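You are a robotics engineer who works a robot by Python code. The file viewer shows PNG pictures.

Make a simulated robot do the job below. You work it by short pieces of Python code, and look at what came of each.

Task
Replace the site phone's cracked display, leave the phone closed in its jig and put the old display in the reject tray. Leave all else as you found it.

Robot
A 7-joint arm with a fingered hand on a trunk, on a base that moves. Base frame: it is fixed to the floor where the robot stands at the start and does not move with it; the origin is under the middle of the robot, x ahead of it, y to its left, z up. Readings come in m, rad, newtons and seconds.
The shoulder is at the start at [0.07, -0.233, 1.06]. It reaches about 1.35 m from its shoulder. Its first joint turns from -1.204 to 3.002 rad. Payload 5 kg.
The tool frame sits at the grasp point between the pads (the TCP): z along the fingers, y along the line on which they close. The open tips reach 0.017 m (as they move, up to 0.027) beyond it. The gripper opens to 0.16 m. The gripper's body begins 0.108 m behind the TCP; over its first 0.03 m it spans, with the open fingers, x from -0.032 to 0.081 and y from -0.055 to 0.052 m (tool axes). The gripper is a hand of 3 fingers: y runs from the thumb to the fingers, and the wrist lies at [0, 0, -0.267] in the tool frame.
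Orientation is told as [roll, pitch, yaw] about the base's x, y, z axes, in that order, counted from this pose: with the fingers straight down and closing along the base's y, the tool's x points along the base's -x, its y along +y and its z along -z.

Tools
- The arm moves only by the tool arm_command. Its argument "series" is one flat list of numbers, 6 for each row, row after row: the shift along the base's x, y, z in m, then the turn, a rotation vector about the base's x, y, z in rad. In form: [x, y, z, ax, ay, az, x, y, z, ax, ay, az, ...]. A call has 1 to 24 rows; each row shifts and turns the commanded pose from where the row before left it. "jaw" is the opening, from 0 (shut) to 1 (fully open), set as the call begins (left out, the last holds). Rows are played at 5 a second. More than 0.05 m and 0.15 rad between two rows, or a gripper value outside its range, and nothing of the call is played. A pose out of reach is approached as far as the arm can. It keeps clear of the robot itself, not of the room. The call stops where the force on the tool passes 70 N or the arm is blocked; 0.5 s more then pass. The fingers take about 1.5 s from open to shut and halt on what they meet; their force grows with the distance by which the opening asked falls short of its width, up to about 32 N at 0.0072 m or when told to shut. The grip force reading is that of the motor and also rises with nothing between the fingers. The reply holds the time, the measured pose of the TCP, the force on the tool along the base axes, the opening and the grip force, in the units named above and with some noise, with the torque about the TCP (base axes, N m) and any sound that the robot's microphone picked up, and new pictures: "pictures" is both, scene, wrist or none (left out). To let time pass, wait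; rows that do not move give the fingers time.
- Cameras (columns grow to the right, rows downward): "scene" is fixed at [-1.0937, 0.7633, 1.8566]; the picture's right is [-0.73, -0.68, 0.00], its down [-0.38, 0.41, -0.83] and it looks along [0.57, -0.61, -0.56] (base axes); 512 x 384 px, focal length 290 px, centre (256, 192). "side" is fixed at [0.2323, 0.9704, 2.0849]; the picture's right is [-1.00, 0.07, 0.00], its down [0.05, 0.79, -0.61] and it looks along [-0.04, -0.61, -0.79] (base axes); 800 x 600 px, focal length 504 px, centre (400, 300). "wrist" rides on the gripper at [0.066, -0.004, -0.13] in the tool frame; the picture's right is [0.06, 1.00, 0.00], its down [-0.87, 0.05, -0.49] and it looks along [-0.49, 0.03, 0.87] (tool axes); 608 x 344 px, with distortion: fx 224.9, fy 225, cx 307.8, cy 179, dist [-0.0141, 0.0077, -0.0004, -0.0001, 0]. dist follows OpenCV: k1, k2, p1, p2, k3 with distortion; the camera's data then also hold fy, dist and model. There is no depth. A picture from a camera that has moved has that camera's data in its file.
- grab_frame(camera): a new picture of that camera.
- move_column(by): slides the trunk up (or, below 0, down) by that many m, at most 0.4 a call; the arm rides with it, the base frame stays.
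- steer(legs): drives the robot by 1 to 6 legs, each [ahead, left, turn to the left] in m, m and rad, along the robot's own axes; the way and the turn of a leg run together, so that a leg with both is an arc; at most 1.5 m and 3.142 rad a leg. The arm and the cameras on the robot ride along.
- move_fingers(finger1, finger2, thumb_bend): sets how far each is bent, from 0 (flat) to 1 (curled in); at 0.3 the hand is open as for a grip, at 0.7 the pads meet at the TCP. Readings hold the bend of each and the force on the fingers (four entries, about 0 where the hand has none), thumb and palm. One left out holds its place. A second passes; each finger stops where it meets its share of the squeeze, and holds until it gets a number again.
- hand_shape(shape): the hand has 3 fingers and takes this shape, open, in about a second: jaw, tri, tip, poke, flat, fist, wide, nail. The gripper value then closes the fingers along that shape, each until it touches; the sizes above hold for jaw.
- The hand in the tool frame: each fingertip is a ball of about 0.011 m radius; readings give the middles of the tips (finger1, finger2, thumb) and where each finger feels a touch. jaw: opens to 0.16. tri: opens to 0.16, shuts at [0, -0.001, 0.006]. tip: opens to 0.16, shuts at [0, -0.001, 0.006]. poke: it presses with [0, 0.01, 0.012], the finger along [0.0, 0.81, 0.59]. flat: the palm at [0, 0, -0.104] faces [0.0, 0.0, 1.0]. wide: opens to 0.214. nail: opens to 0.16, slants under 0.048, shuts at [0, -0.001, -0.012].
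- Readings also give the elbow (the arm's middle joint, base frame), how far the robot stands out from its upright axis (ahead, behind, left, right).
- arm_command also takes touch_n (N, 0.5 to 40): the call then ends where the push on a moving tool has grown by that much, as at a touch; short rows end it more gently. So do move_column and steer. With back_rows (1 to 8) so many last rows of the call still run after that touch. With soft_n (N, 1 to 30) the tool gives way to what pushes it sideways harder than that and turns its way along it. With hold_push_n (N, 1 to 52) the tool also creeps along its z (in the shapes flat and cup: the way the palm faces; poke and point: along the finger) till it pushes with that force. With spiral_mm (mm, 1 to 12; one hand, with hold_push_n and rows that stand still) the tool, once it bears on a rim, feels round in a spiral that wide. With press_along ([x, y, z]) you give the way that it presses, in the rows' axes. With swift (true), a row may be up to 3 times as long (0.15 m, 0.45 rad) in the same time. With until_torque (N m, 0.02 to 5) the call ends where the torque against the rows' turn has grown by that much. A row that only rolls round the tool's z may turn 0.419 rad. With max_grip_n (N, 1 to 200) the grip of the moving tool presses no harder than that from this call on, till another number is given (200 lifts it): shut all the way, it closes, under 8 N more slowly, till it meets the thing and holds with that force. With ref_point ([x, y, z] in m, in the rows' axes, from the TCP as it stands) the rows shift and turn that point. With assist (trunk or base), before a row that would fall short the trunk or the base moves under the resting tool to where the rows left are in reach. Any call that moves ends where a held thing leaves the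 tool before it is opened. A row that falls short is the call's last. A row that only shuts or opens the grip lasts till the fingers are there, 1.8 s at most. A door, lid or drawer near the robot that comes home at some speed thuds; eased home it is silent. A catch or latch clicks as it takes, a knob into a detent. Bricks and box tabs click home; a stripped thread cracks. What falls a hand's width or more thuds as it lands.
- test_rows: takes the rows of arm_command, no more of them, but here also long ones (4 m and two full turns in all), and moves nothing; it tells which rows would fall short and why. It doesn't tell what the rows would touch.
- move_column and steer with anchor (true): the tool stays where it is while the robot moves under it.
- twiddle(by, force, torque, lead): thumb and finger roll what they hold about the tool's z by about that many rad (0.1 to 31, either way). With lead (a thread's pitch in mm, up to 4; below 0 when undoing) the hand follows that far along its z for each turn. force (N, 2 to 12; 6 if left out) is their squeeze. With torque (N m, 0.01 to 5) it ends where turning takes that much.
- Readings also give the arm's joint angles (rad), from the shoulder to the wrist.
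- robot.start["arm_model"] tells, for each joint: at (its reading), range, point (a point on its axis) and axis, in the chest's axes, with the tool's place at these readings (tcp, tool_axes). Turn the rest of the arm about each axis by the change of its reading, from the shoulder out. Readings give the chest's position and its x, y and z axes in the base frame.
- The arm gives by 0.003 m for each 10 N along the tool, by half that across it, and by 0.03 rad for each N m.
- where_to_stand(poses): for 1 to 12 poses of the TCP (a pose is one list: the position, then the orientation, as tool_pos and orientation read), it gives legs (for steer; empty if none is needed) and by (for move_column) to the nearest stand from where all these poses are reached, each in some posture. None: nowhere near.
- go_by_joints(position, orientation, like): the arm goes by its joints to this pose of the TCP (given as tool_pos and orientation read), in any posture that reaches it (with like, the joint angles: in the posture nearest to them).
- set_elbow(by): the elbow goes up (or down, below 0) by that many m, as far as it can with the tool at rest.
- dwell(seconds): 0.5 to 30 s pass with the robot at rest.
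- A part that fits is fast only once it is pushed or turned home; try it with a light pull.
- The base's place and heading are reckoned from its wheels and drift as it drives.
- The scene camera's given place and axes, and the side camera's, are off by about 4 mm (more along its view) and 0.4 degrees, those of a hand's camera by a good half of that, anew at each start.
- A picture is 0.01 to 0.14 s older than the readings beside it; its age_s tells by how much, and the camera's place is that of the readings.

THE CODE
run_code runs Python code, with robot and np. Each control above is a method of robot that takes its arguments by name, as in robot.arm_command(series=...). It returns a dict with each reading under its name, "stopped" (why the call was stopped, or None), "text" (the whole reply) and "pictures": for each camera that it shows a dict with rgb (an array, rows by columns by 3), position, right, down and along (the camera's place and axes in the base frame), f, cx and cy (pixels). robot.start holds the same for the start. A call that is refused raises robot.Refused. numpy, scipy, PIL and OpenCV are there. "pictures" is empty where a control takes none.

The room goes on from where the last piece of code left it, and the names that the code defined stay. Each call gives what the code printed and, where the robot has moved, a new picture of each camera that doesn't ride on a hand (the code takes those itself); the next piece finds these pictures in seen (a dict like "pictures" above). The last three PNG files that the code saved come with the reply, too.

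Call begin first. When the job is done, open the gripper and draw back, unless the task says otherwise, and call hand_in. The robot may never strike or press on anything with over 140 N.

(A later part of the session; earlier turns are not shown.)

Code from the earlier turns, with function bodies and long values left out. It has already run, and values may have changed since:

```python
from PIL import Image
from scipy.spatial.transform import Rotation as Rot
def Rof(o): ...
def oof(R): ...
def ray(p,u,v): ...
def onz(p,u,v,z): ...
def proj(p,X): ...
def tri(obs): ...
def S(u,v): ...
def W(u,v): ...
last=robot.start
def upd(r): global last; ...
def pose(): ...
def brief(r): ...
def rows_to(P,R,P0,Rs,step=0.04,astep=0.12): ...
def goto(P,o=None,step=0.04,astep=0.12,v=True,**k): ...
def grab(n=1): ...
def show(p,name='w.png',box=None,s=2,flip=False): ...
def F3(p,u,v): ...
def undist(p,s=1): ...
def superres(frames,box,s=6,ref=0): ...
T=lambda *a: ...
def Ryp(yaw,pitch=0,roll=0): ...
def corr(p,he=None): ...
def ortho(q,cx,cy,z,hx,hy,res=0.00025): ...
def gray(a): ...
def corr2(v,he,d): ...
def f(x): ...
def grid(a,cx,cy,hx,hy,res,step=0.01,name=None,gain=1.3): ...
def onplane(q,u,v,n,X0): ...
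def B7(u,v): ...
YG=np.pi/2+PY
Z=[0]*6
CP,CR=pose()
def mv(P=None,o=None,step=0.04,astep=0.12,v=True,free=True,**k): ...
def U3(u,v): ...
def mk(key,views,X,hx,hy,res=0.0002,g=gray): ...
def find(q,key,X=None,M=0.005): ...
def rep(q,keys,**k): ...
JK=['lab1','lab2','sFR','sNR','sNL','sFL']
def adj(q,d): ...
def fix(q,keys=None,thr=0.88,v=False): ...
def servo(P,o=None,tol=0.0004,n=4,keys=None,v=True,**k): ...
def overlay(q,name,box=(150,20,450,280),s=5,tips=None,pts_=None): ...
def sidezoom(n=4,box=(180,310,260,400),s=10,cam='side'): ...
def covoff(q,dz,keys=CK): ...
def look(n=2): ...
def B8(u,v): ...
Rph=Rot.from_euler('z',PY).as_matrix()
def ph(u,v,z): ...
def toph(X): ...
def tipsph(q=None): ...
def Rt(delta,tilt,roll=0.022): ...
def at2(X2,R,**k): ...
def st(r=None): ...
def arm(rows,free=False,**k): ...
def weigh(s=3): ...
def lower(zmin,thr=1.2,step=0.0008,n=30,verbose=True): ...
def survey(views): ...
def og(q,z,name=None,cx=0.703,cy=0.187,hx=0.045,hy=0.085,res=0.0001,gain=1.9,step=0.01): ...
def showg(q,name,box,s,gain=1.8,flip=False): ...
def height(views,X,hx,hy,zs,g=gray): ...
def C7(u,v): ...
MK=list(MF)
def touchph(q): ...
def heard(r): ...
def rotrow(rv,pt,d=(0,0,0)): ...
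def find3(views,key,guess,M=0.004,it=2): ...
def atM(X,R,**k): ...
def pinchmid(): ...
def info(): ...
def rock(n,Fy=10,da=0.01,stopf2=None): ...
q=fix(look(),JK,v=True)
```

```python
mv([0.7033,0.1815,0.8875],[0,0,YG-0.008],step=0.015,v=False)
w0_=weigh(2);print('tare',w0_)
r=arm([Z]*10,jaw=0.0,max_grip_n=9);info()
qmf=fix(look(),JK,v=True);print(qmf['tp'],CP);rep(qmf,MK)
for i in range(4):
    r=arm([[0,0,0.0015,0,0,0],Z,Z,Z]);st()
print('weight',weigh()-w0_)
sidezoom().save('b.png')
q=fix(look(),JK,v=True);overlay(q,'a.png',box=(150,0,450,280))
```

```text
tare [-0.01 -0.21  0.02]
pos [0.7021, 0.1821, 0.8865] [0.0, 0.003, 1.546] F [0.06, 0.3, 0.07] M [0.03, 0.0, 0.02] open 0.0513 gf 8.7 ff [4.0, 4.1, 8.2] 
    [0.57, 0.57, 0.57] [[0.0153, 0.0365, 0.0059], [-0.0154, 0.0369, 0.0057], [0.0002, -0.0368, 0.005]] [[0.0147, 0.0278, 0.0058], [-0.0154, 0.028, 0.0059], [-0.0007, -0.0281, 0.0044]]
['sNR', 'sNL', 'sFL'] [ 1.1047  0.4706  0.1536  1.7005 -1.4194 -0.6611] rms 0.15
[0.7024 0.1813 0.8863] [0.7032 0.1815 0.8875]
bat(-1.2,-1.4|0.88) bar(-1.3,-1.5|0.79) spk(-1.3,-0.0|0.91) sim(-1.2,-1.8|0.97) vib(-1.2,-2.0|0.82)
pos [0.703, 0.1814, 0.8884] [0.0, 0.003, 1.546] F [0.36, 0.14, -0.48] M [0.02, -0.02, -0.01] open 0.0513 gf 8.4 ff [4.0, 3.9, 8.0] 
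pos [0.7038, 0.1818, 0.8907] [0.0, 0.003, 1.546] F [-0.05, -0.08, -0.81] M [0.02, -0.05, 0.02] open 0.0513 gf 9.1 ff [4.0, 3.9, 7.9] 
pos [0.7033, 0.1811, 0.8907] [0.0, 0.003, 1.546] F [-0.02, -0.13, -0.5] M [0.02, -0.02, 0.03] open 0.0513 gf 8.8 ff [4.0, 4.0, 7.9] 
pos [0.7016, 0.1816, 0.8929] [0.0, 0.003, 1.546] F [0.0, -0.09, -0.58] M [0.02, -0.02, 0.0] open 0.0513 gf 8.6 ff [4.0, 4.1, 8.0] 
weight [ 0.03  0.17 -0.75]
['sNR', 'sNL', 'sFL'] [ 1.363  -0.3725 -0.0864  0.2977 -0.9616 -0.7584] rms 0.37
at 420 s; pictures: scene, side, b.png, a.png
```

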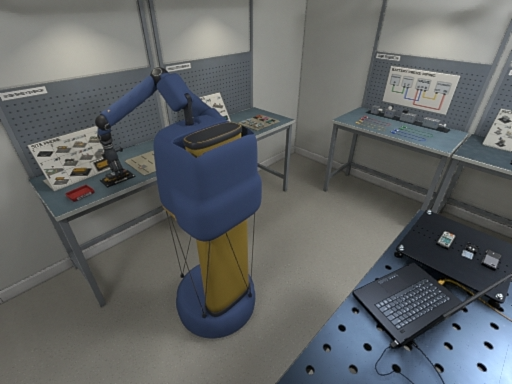

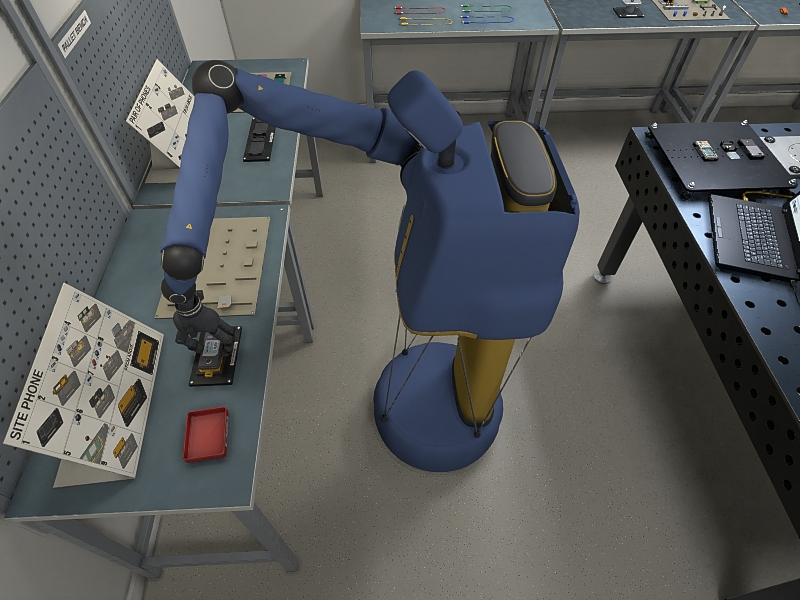

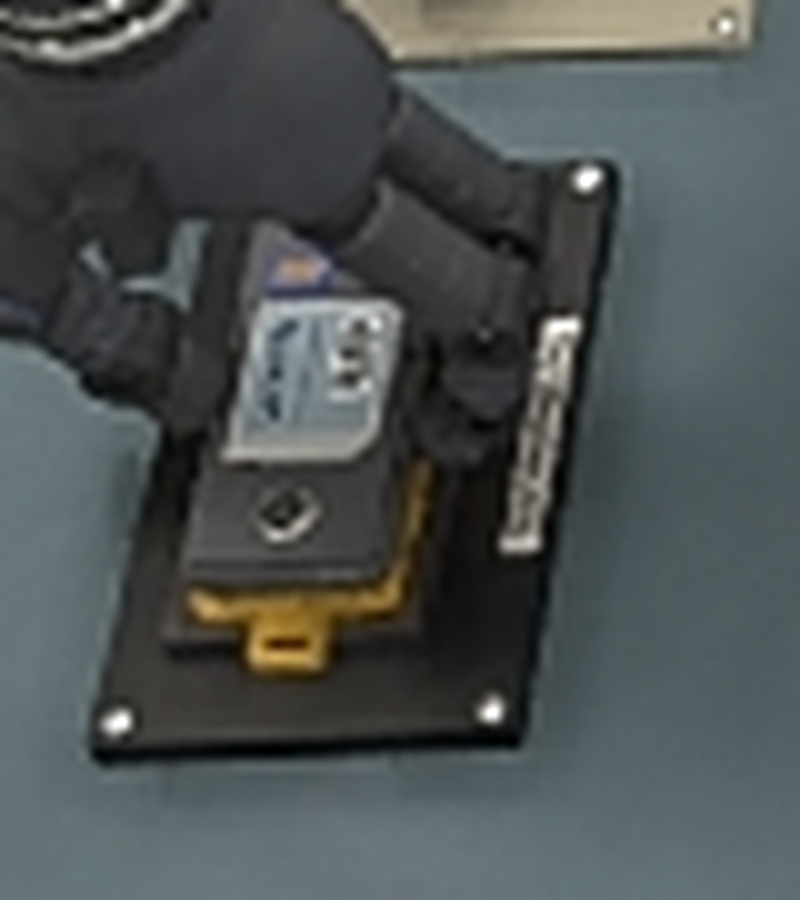

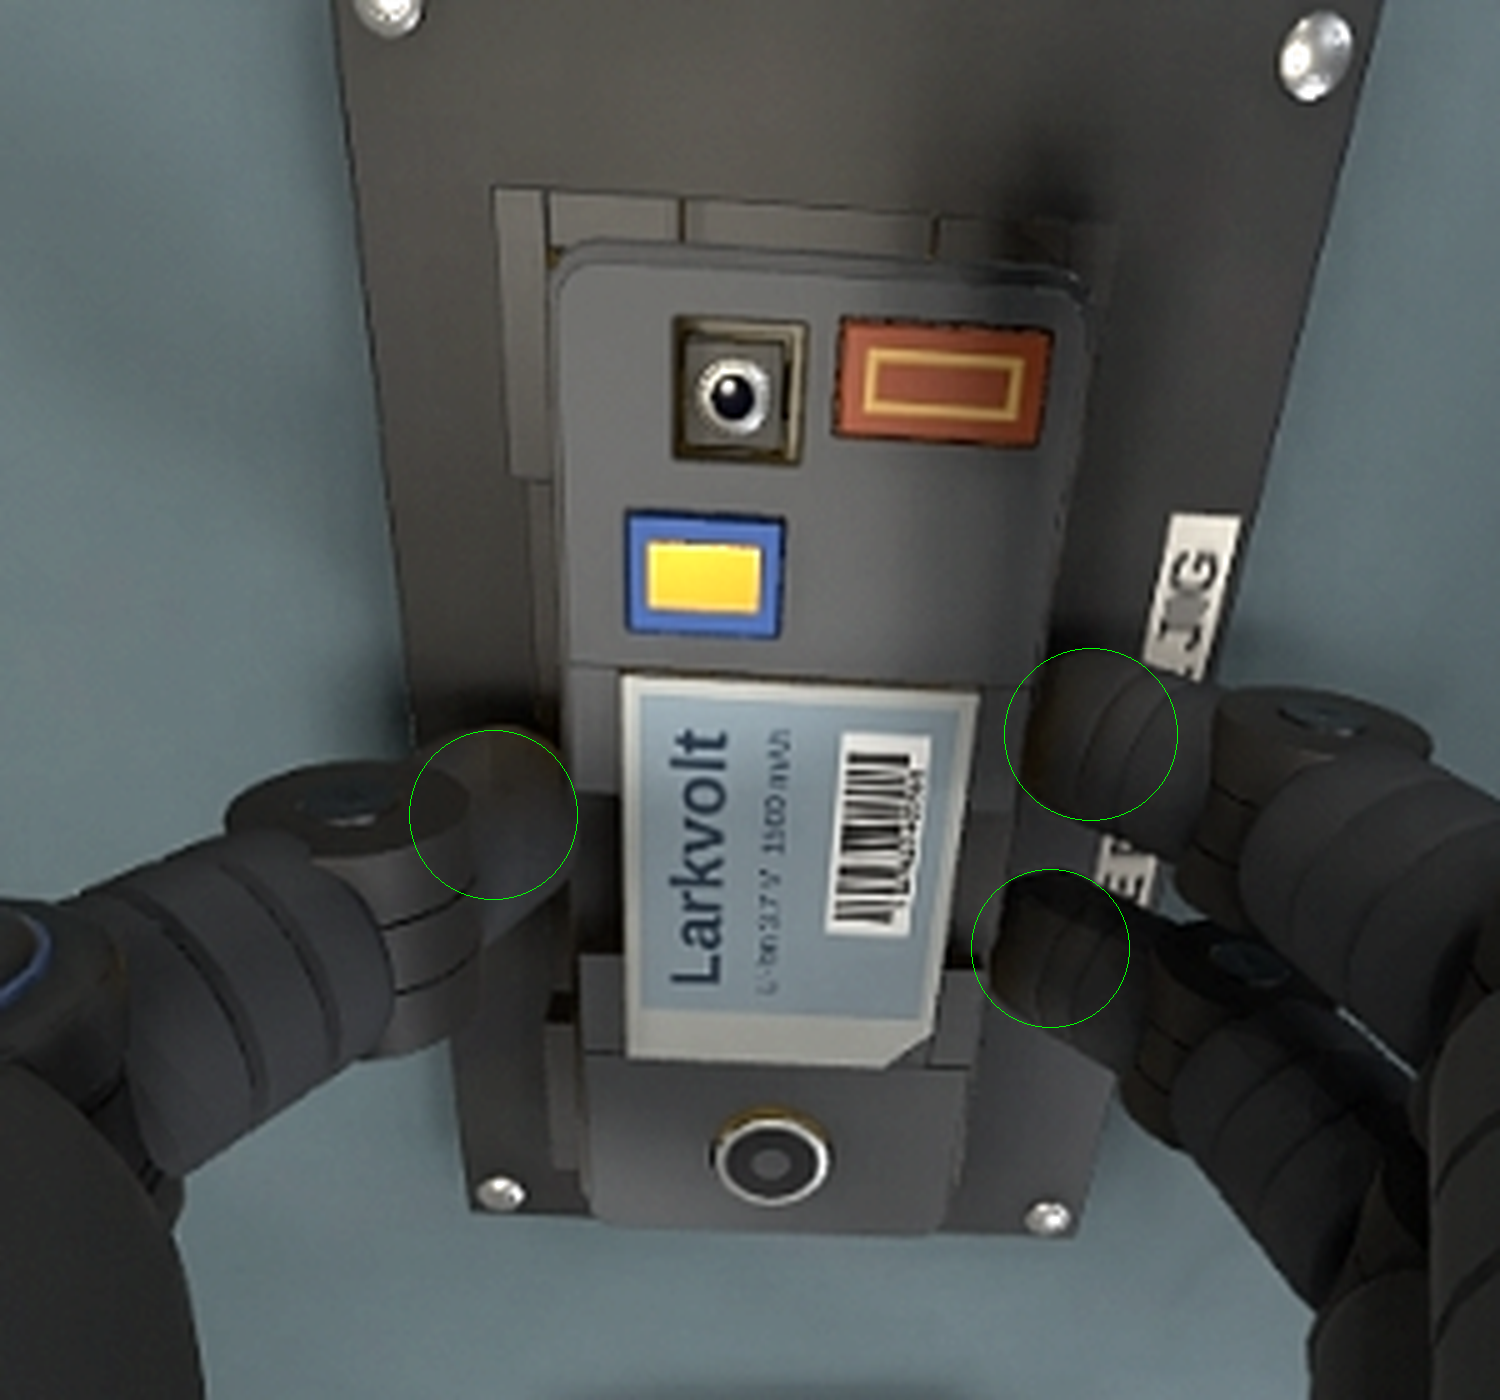

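```python
mv(CP+[0,0,0.012],step=0.003,v=False);st()
mv(CP+[0,0,0.03],step=0.01,v=False)
Rlev=Rot.from_euler('x',-0.025).as_matrix()@Rof([0,0,YG])
mv([0.74,0.02,0.935],Rlev,step=0.02,v=False)
mv([0.840,-0.0435,0.93],step=0.02,v=False)
mv([0.840,-0.0435,0.885],step=0.01,v=False);st()
q=look();overlay(q,'a.png',box=(150,0,450,290),s=4)
mv([0.840,-0.0435,0.881],step=0.002,v=False);st()
lower(0.872,thr=0.7);info()
```

```text
pos [0.7021, 0.1827, 0.9052] [0.0, 0.003, 1.546] F [0.3, 0.1, 0.3] M [-0.06, -0.03, 0.0] open 0.0513 gf 9.2 ff [4.0, 4.0, 8.0] 
pos [0.8407, -0.0437, 0.8843] [-0.004, 0.024, 1.555] F [-0.8, 0.7, 0.1] M [0.02, 0.05, 0.03] open 0.0512 gf 9.3 ff [4.1, 4.0, 8.1] 
pos [0.8405, -0.0421, 0.8808] [-0.004, 0.024, 1.555] F [-0.3, 0.8, -0.7] M [-0.01, 0.02, -0.01] open 0.0512 gf 9.0 ff [4.0, 4.0, 8.1] 
0.8802 pos [0.8407, -0.0422, 0.8803] [-0.004, 0.024, 1.555] F [0.16, 0.15, -0.4] M [-0.03, 0.02, 0.03] open 0.0512 gf 9.2 ff [4.1, 4.0, 8.0] 
0.8794 pos [0.8403, -0.0427, 0.8793] [-0.004, 0.024, 1.555] F [0.17, 0.13, -0.41] M [0.03, -0.03, -0.02] open 0.0512 gf 8.5 ff [4.0, 4.1, 8.0] 
0.8786 pos [0.8391, -0.043, 0.8782] [-0.004, 0.024, 1.555] F [0.38, 0.05, -0.41] M [-0.02, 0.0, 0.01] open 0.0512 gf 9.0 ff [4.0, 4.1, 8.1] 
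0.8778 pos [0.84, -0.0425, 0.8772] [-0.004, 0.024, 1.555] F [0.09, -0.07, -0.41] M [0.01, 0.0, 0.04] open 0.0512 gf 8.8 ff [4.1, 4.0, 8.1] 
0.8770 pos [0.839, -0.0437, 0.8775] [-0.004, 0.024, 1.555] F [0.05, -0.18, -0.92] M [0.01, -0.01, -0.02] open 0.0512 gf 9.7 ff [4.0, 4.0, 8.0] 
0.8762 pos [0.8391, -0.0439, 0.8764] [-0.004, 0.024, 1.555] F [-0.11, -0.29, -0.47] M [0.04, -0.01, 0.01] open 0.0508 gf 8.8 ff [4.8, 3.9, 8.6] 
0.8754 pos [0.8392, -0.0427, 0.8769] [-0.004, 0.024, 1.555] F [0.27, 0.16, 0.46] M [-0.02, 0.06, 0.01] open 0.0508 gf 9.1 ff [4.9, 3.9, 9.0] 
0.8746 pos [0.8394, -0.0427, 0.8766] [-0.003, 0.024, 1.557] F [-0.48, -0.4, 3.02] M [0.01, 0.07, 0.03] open 0.0512 gf 9.3 ff [5.1, 4.3, 8.7] 
pos [0.8394, -0.0427, 0.8766] [-0.003, 0.024, 1.557] F [-0.48, -0.4, 3.02] M [0.01, 0.07, 0.03] open 0.0512 gf 9.3 ff [5.1, 4.3, 8.7] 
    [0.57, 0.57, 0.57] [[0.0153, 0.0365, 0.0059], [-0.0157, 0.037, 0.0063], [0.0003, -0.0371, 0.0054]] [[0.0154, 0.0272, 0.0061], [-0.0153, 0.0279, 0.0061], [0.0, -0.0281, 0.0052]]
at 436 s; pictures: scene, side, a.png
```

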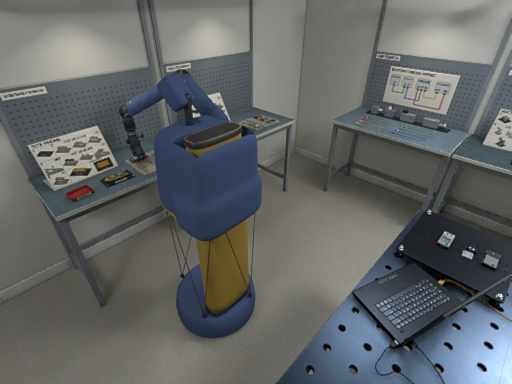

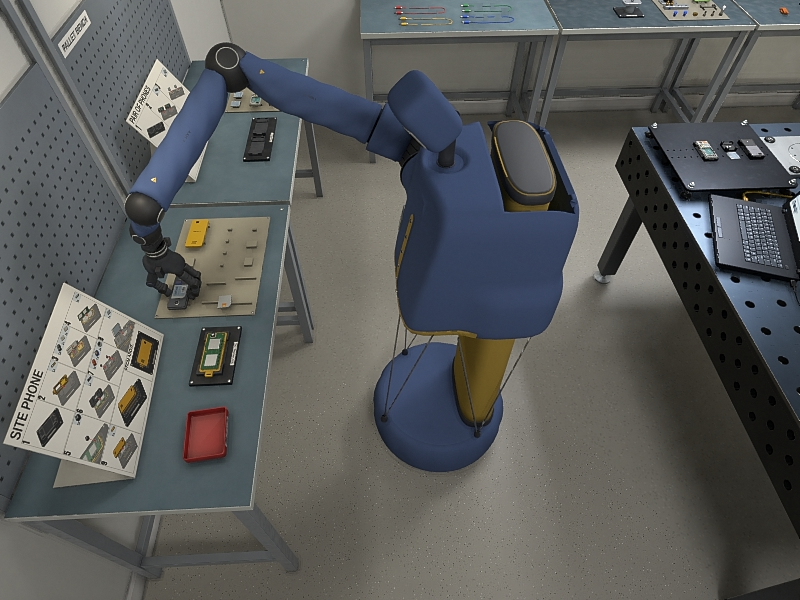

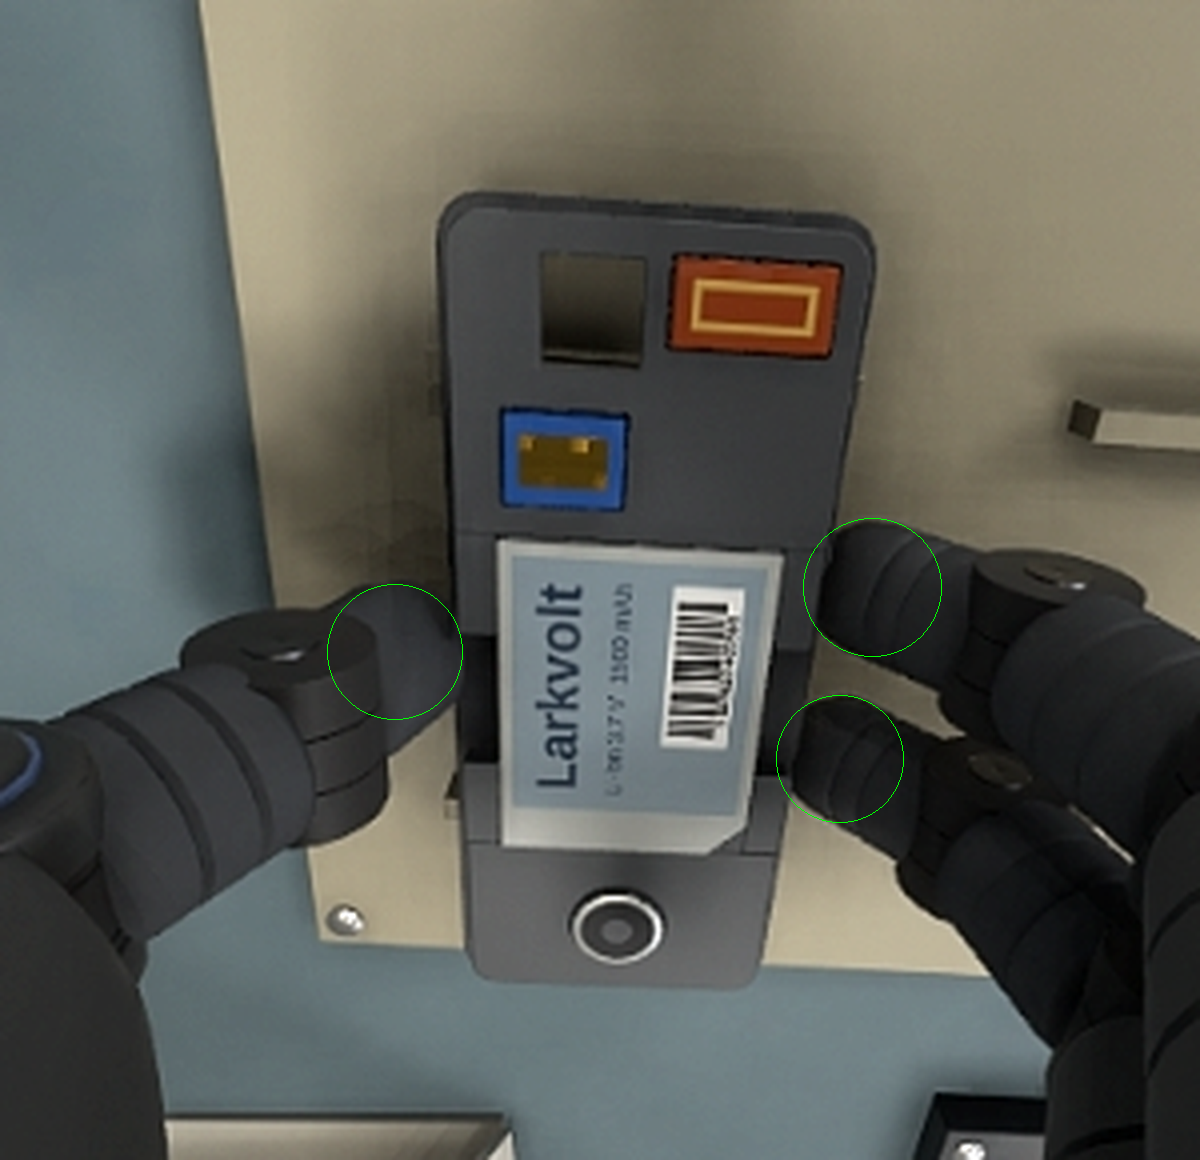

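```python
arm([[0,0,0.0009,0,0,0],Z]);PmfRest=CP.copy()
arm([Z]*3,jaw=0.43);st()
mv(CP+[0,0,0.04],step=0.015,v=False)
mv([0.840,-0.0435,0.925],[0,0,YG],v=False);qmfRest=look()
mv([0.72,0.05,0.96],v=False,jaw=1.0)
V2=survey([((0.703,0.16,0.92),YG,0.35,0),((0.703,0.19,0.915),YG,0,0),((0.70,0.19,0.94),0.7,0.2,0),((0.70,0.183,0.925),0,0.4,0),((0.71,0.183,0.92),0,-0.6,0)])
og(V2[0],0.878,'a.png',gain=1.6);showg(V2[4],'c.png',(170,60,440,230),7,flip=True,gain=1.6);showg(qmfRest,'b.png',(170,0,450,290),4,gain=1.3)
```

```text
pos [0.839, -0.0435, 0.8767] [-0.003, 0.025, 1.555] F [-0.18, -0.11, 1.34] M [-0.03, -0.02, 0.0] open 0.0692 gf 0.0 ff [0.0, 0.2, 0.0] 
['lab1', 'lab2', 'sFR', 'sNR', 'sNL', 'sFL'] [ 0.3809  0.4184 -1.1954 -1.0172 -1.0558 -0.6253] rms 0.4
['lab1', 'lab2', 'sNL', 'sFL'] [ 0.7336 -0.0051 -1.221  -1.4403 -0.7516  0.6414] rms 0.36
['lab1', 'lab2', 'sFR', 'sNR', 'sNL', 'sFL'] [ 0.006   0.3111  0.1002 -0.2405  0.7843 -1.1855] rms 0.41
['lab1', 'lab2', 'sFR', 'sNL', 'sFL'] [ 0.0077 -0.6227 -0.434  -3.0738  0.1089 -0.7946] rms 0.54
['lab1'] [-0.8954  0.0159 -0.3471 -0.3564  0.698   0.7633] rms 0.17
at 450 s; pictures: scene, side, a.png, c.png, b.png
```

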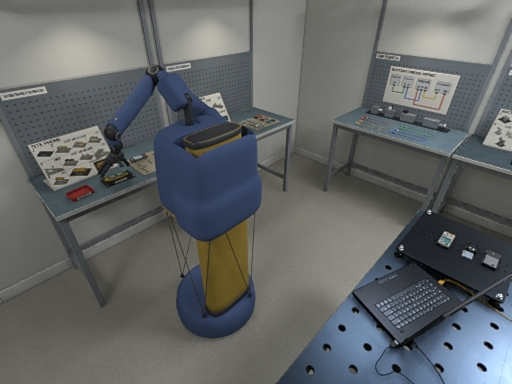

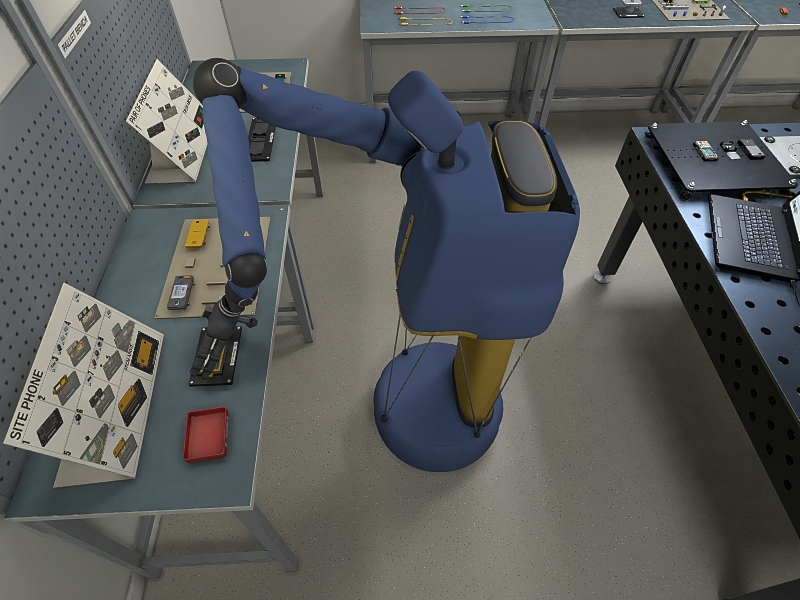

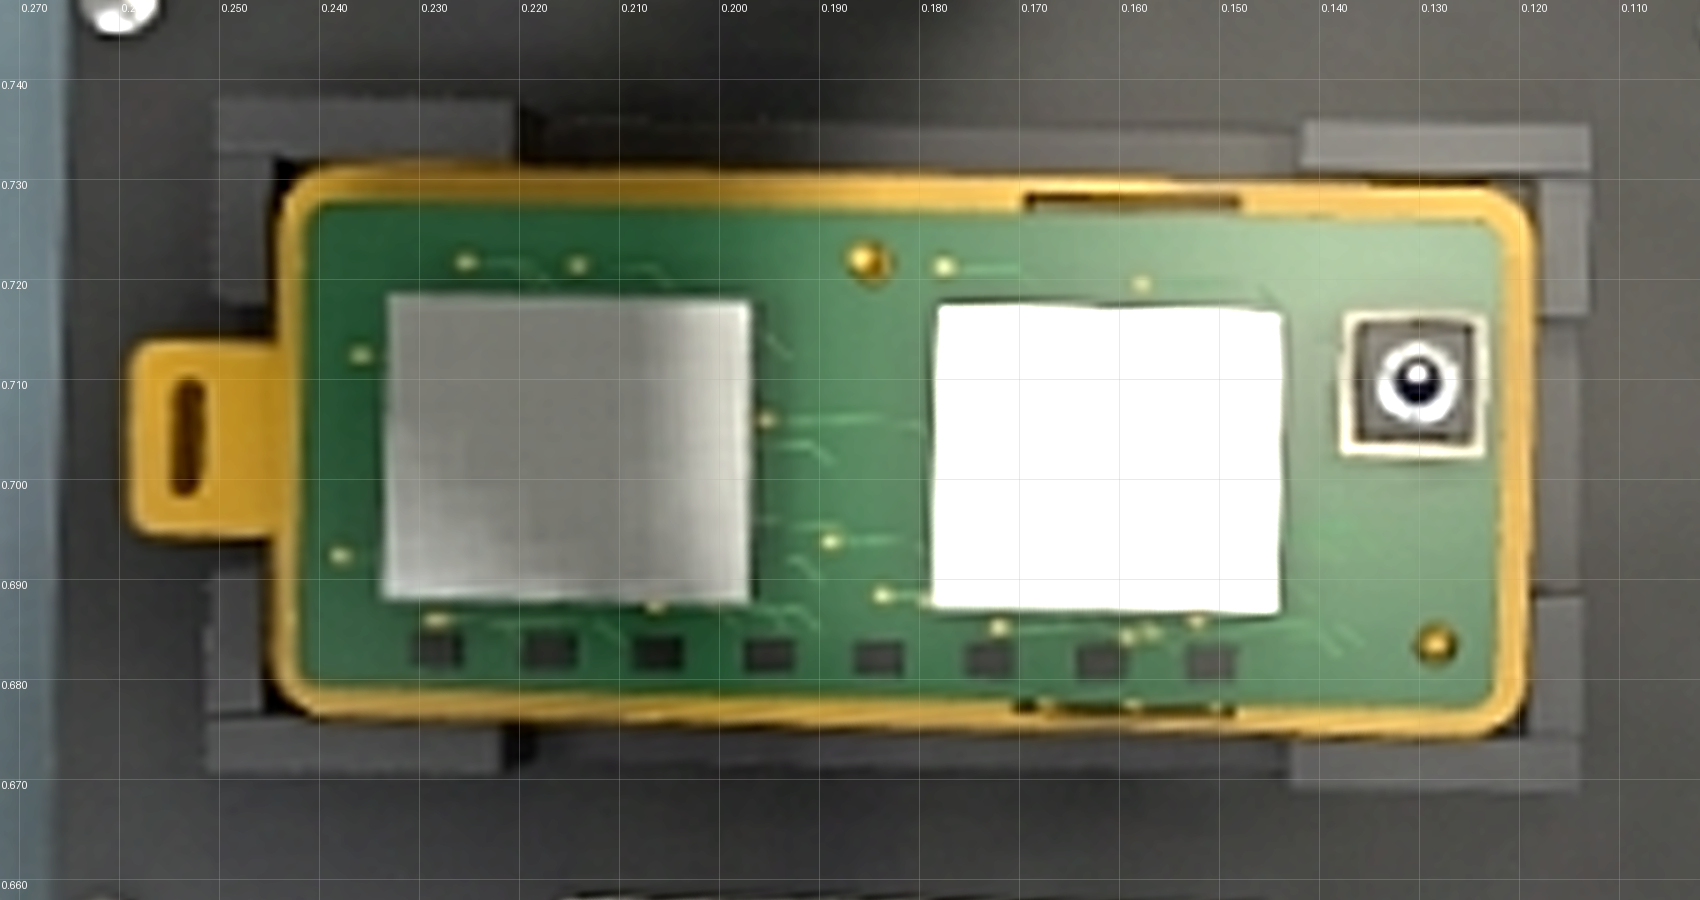

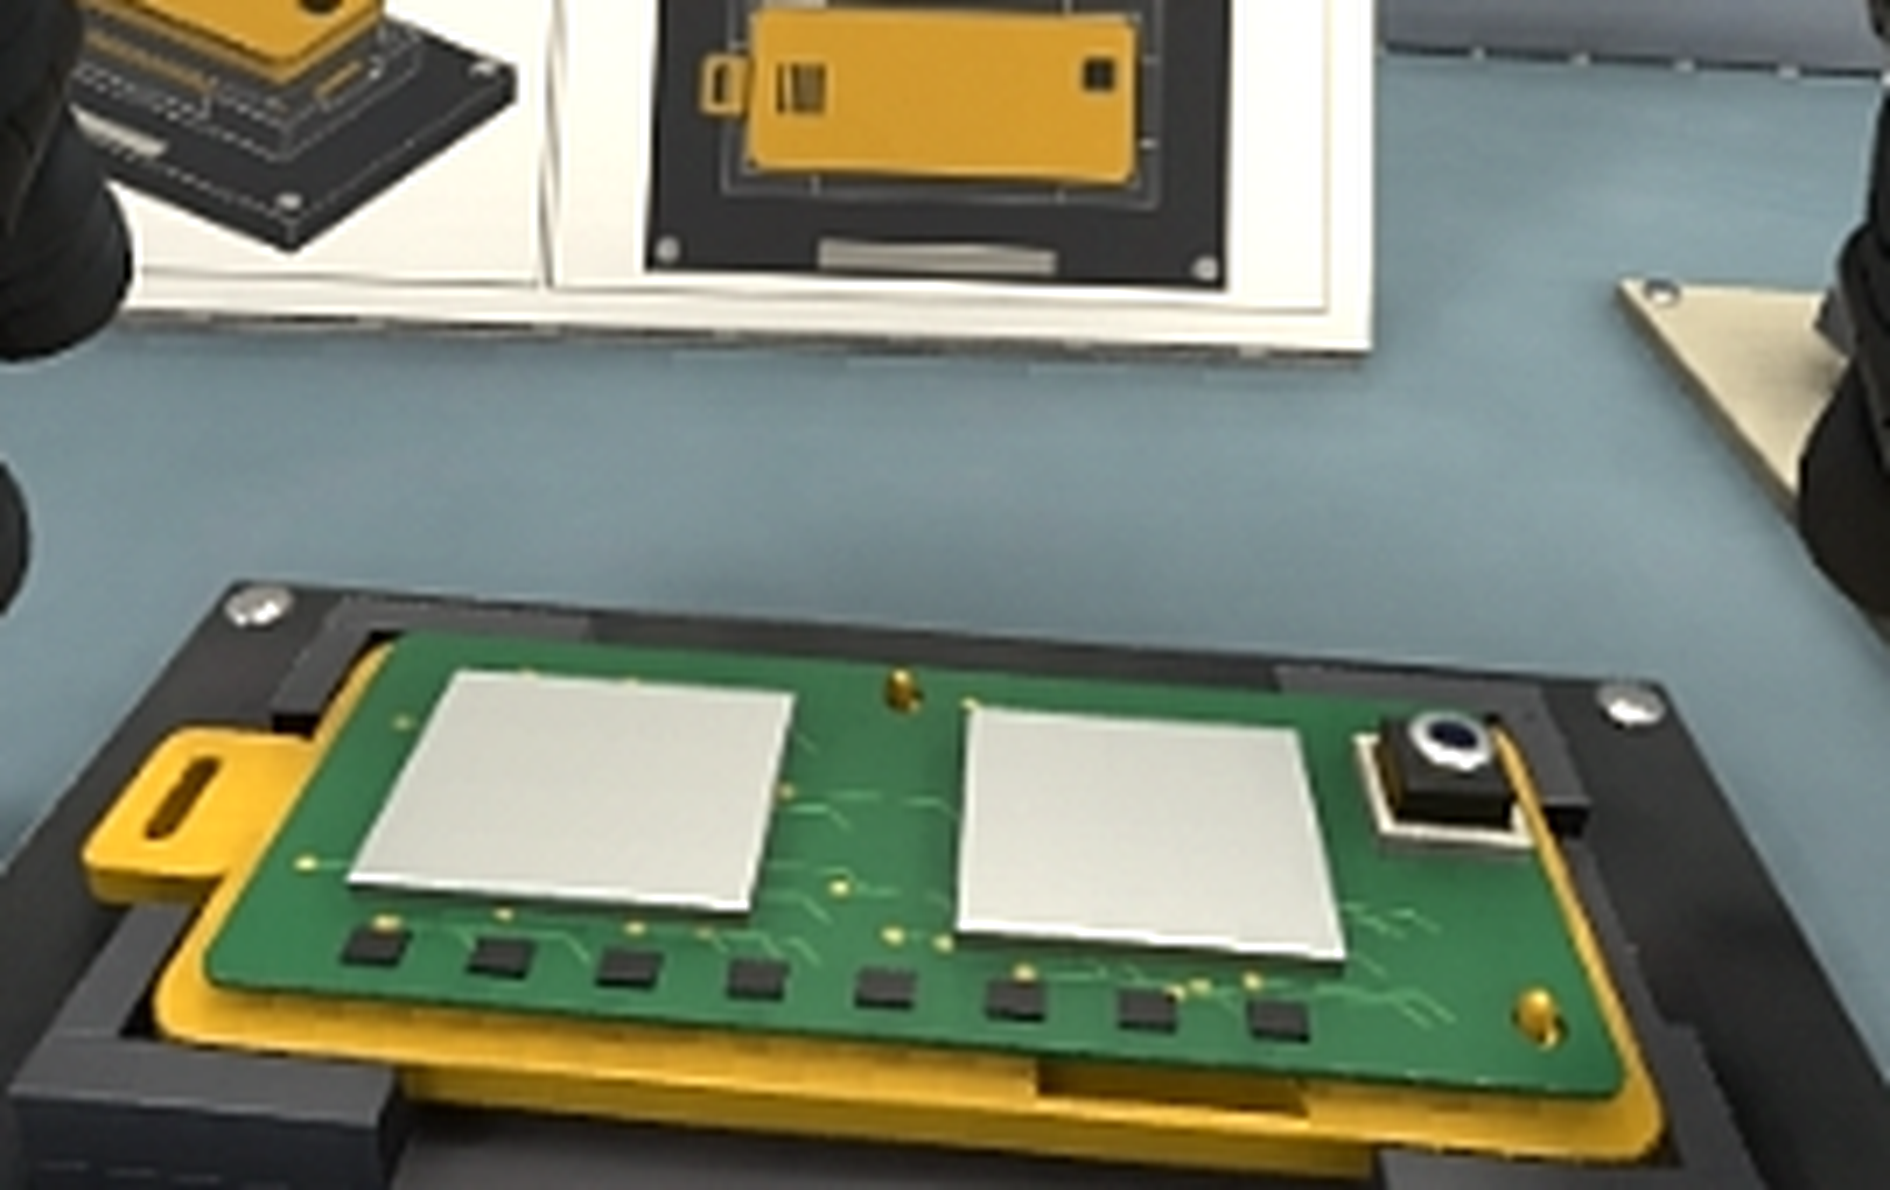

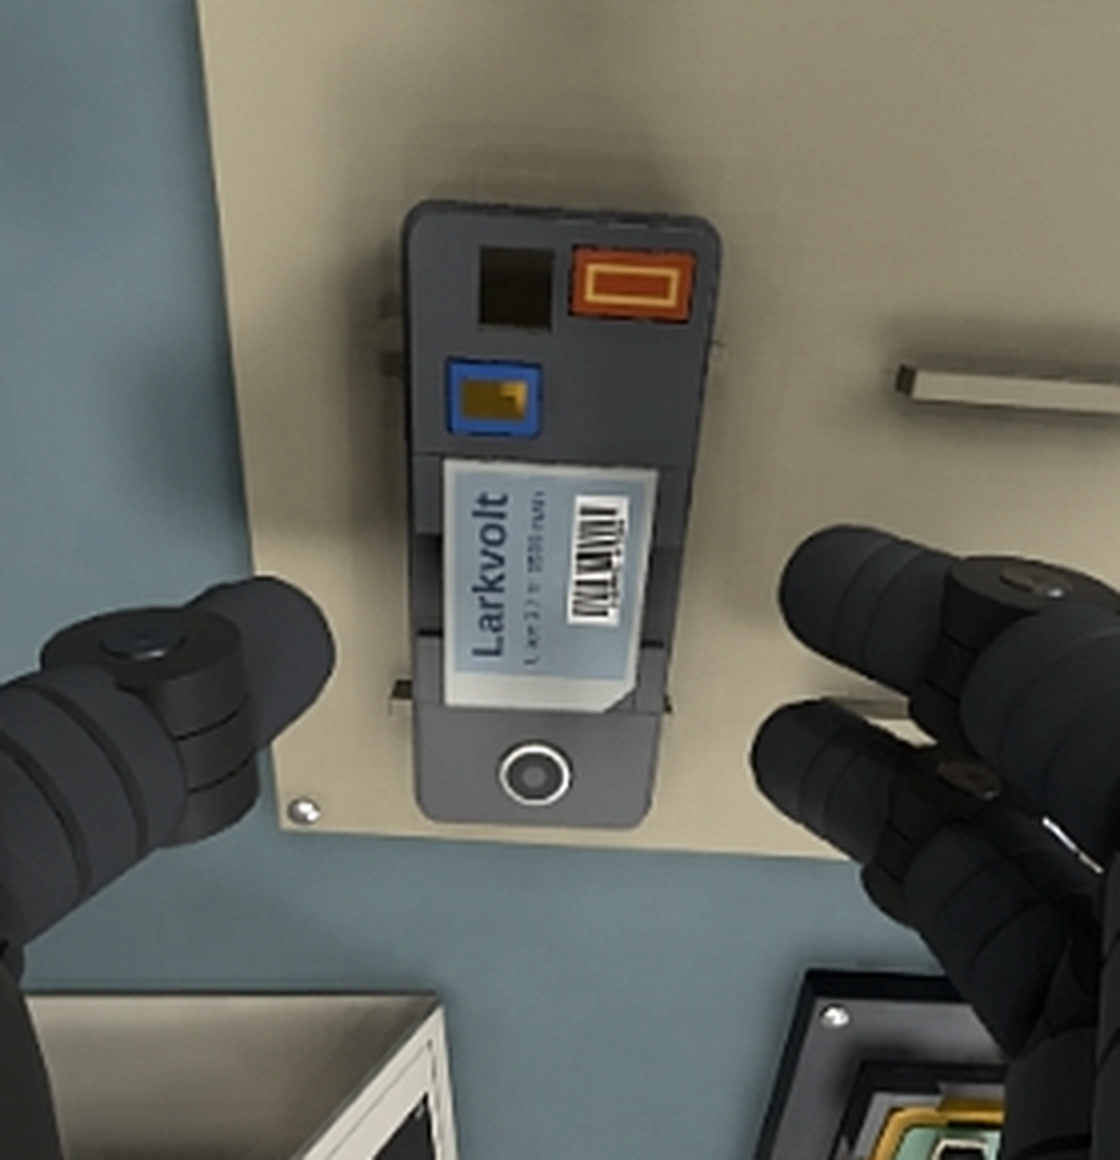

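```python
zs=np.arange(0.870,0.890,0.0002)
def yel(a): return a[...,0].astype(np.float32)-0.5*a[...,2]-0.5*a[...,1]
def red(a): return a[...,0].astype(np.float32)
print('chips',height(V2,(0.6822,0.2),0.003,0.03,zs))
print('vias',height(V2,(0.691,0.187),0.006,0.006,zs,g=red),height(V2,(0.7216,0.22),0.002,0.008,zs,g=red),height(V2,(0.702,0.237),0.014,0.003,zs,g=red))
print('slot',height(V2,(0.7045,0.256),0.008,0.004,zs))
print('lens',height(V2,(0.71,0.1315),0.004,0.004,zs))
def C7(u,v): return (440-u/7-.5,230-v/7-.5)
q=V2[4]
for u,v,x in((800,1030,0.6785),(800,1038,0.6785),(800,1098,0.6755),(800,1130,0.6755),(1150,1108,0.677),(200,1048,0.675),(200,1098,0.6695)): print(u,v,onplane(q,*C7(u,v),[1,0,0],[x,0,0]))
mv([0.70,0.183,0.96],Ryp(0.3,0),v=False)
mv([0.7033,0.1826,0.95],[0,0,YG],jaw=0.45,v=False)
mv([0.7033,0.32,0.96],[0,0,YG],v=False)
ims=[]
for sh,j in (('jaw',0.22),('nail',0.28),('nail',0.2)):
    upd(robot.hand_shape(shape=sh));r=arm([Z]*4,jaw=j);print(r['opening'],r['fingertips'])
    q=look(3);overlay(q,'t.png',box=(200,120,420,220),s=8);ims.append(np.array(Image.open('t.png')))
Image.fromarray(np.vstack(ims)).resize((1320,1800)).save('a.png')
```

```text
chips (0.8784, 0.68)
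vias (0.8784, 0.81) (0.8776, 0.68) (0.8786, 0.85)
slot (0.8744, 0.98)
lens (0.8876, 0.77)
800 1030 [0.6785 0.1907 0.8778]
800 1038 [0.6785 0.1907 0.8768]
800 1098 [0.6755 0.1903 0.8733]
800 1130 [0.6755 0.1903 0.8694]
1150 1108 [0.677  0.1613 0.8731]
200 1048 [0.675  0.2401 0.8748]
200 1098 [0.6695 0.2374 0.876 ]
0.0334 [[0.0154, 0.0282, 0.0076], [-0.0144, 0.0276, 0.0069], [-0.0004, -0.0292, 0.0053]]
0.0431 [[0.0146, 0.0333, -0.0123], [-0.0143, 0.0317, -0.012], [-0.0005, -0.0352, -0.013]]
0.033 [[0.0144, 0.0254, -0.0122], [-0.0149, 0.0261, -0.0124], [-0.0003, -0.0279, -0.0129]]
at 469 s; pictures: scene, side, t.png, a.png
```

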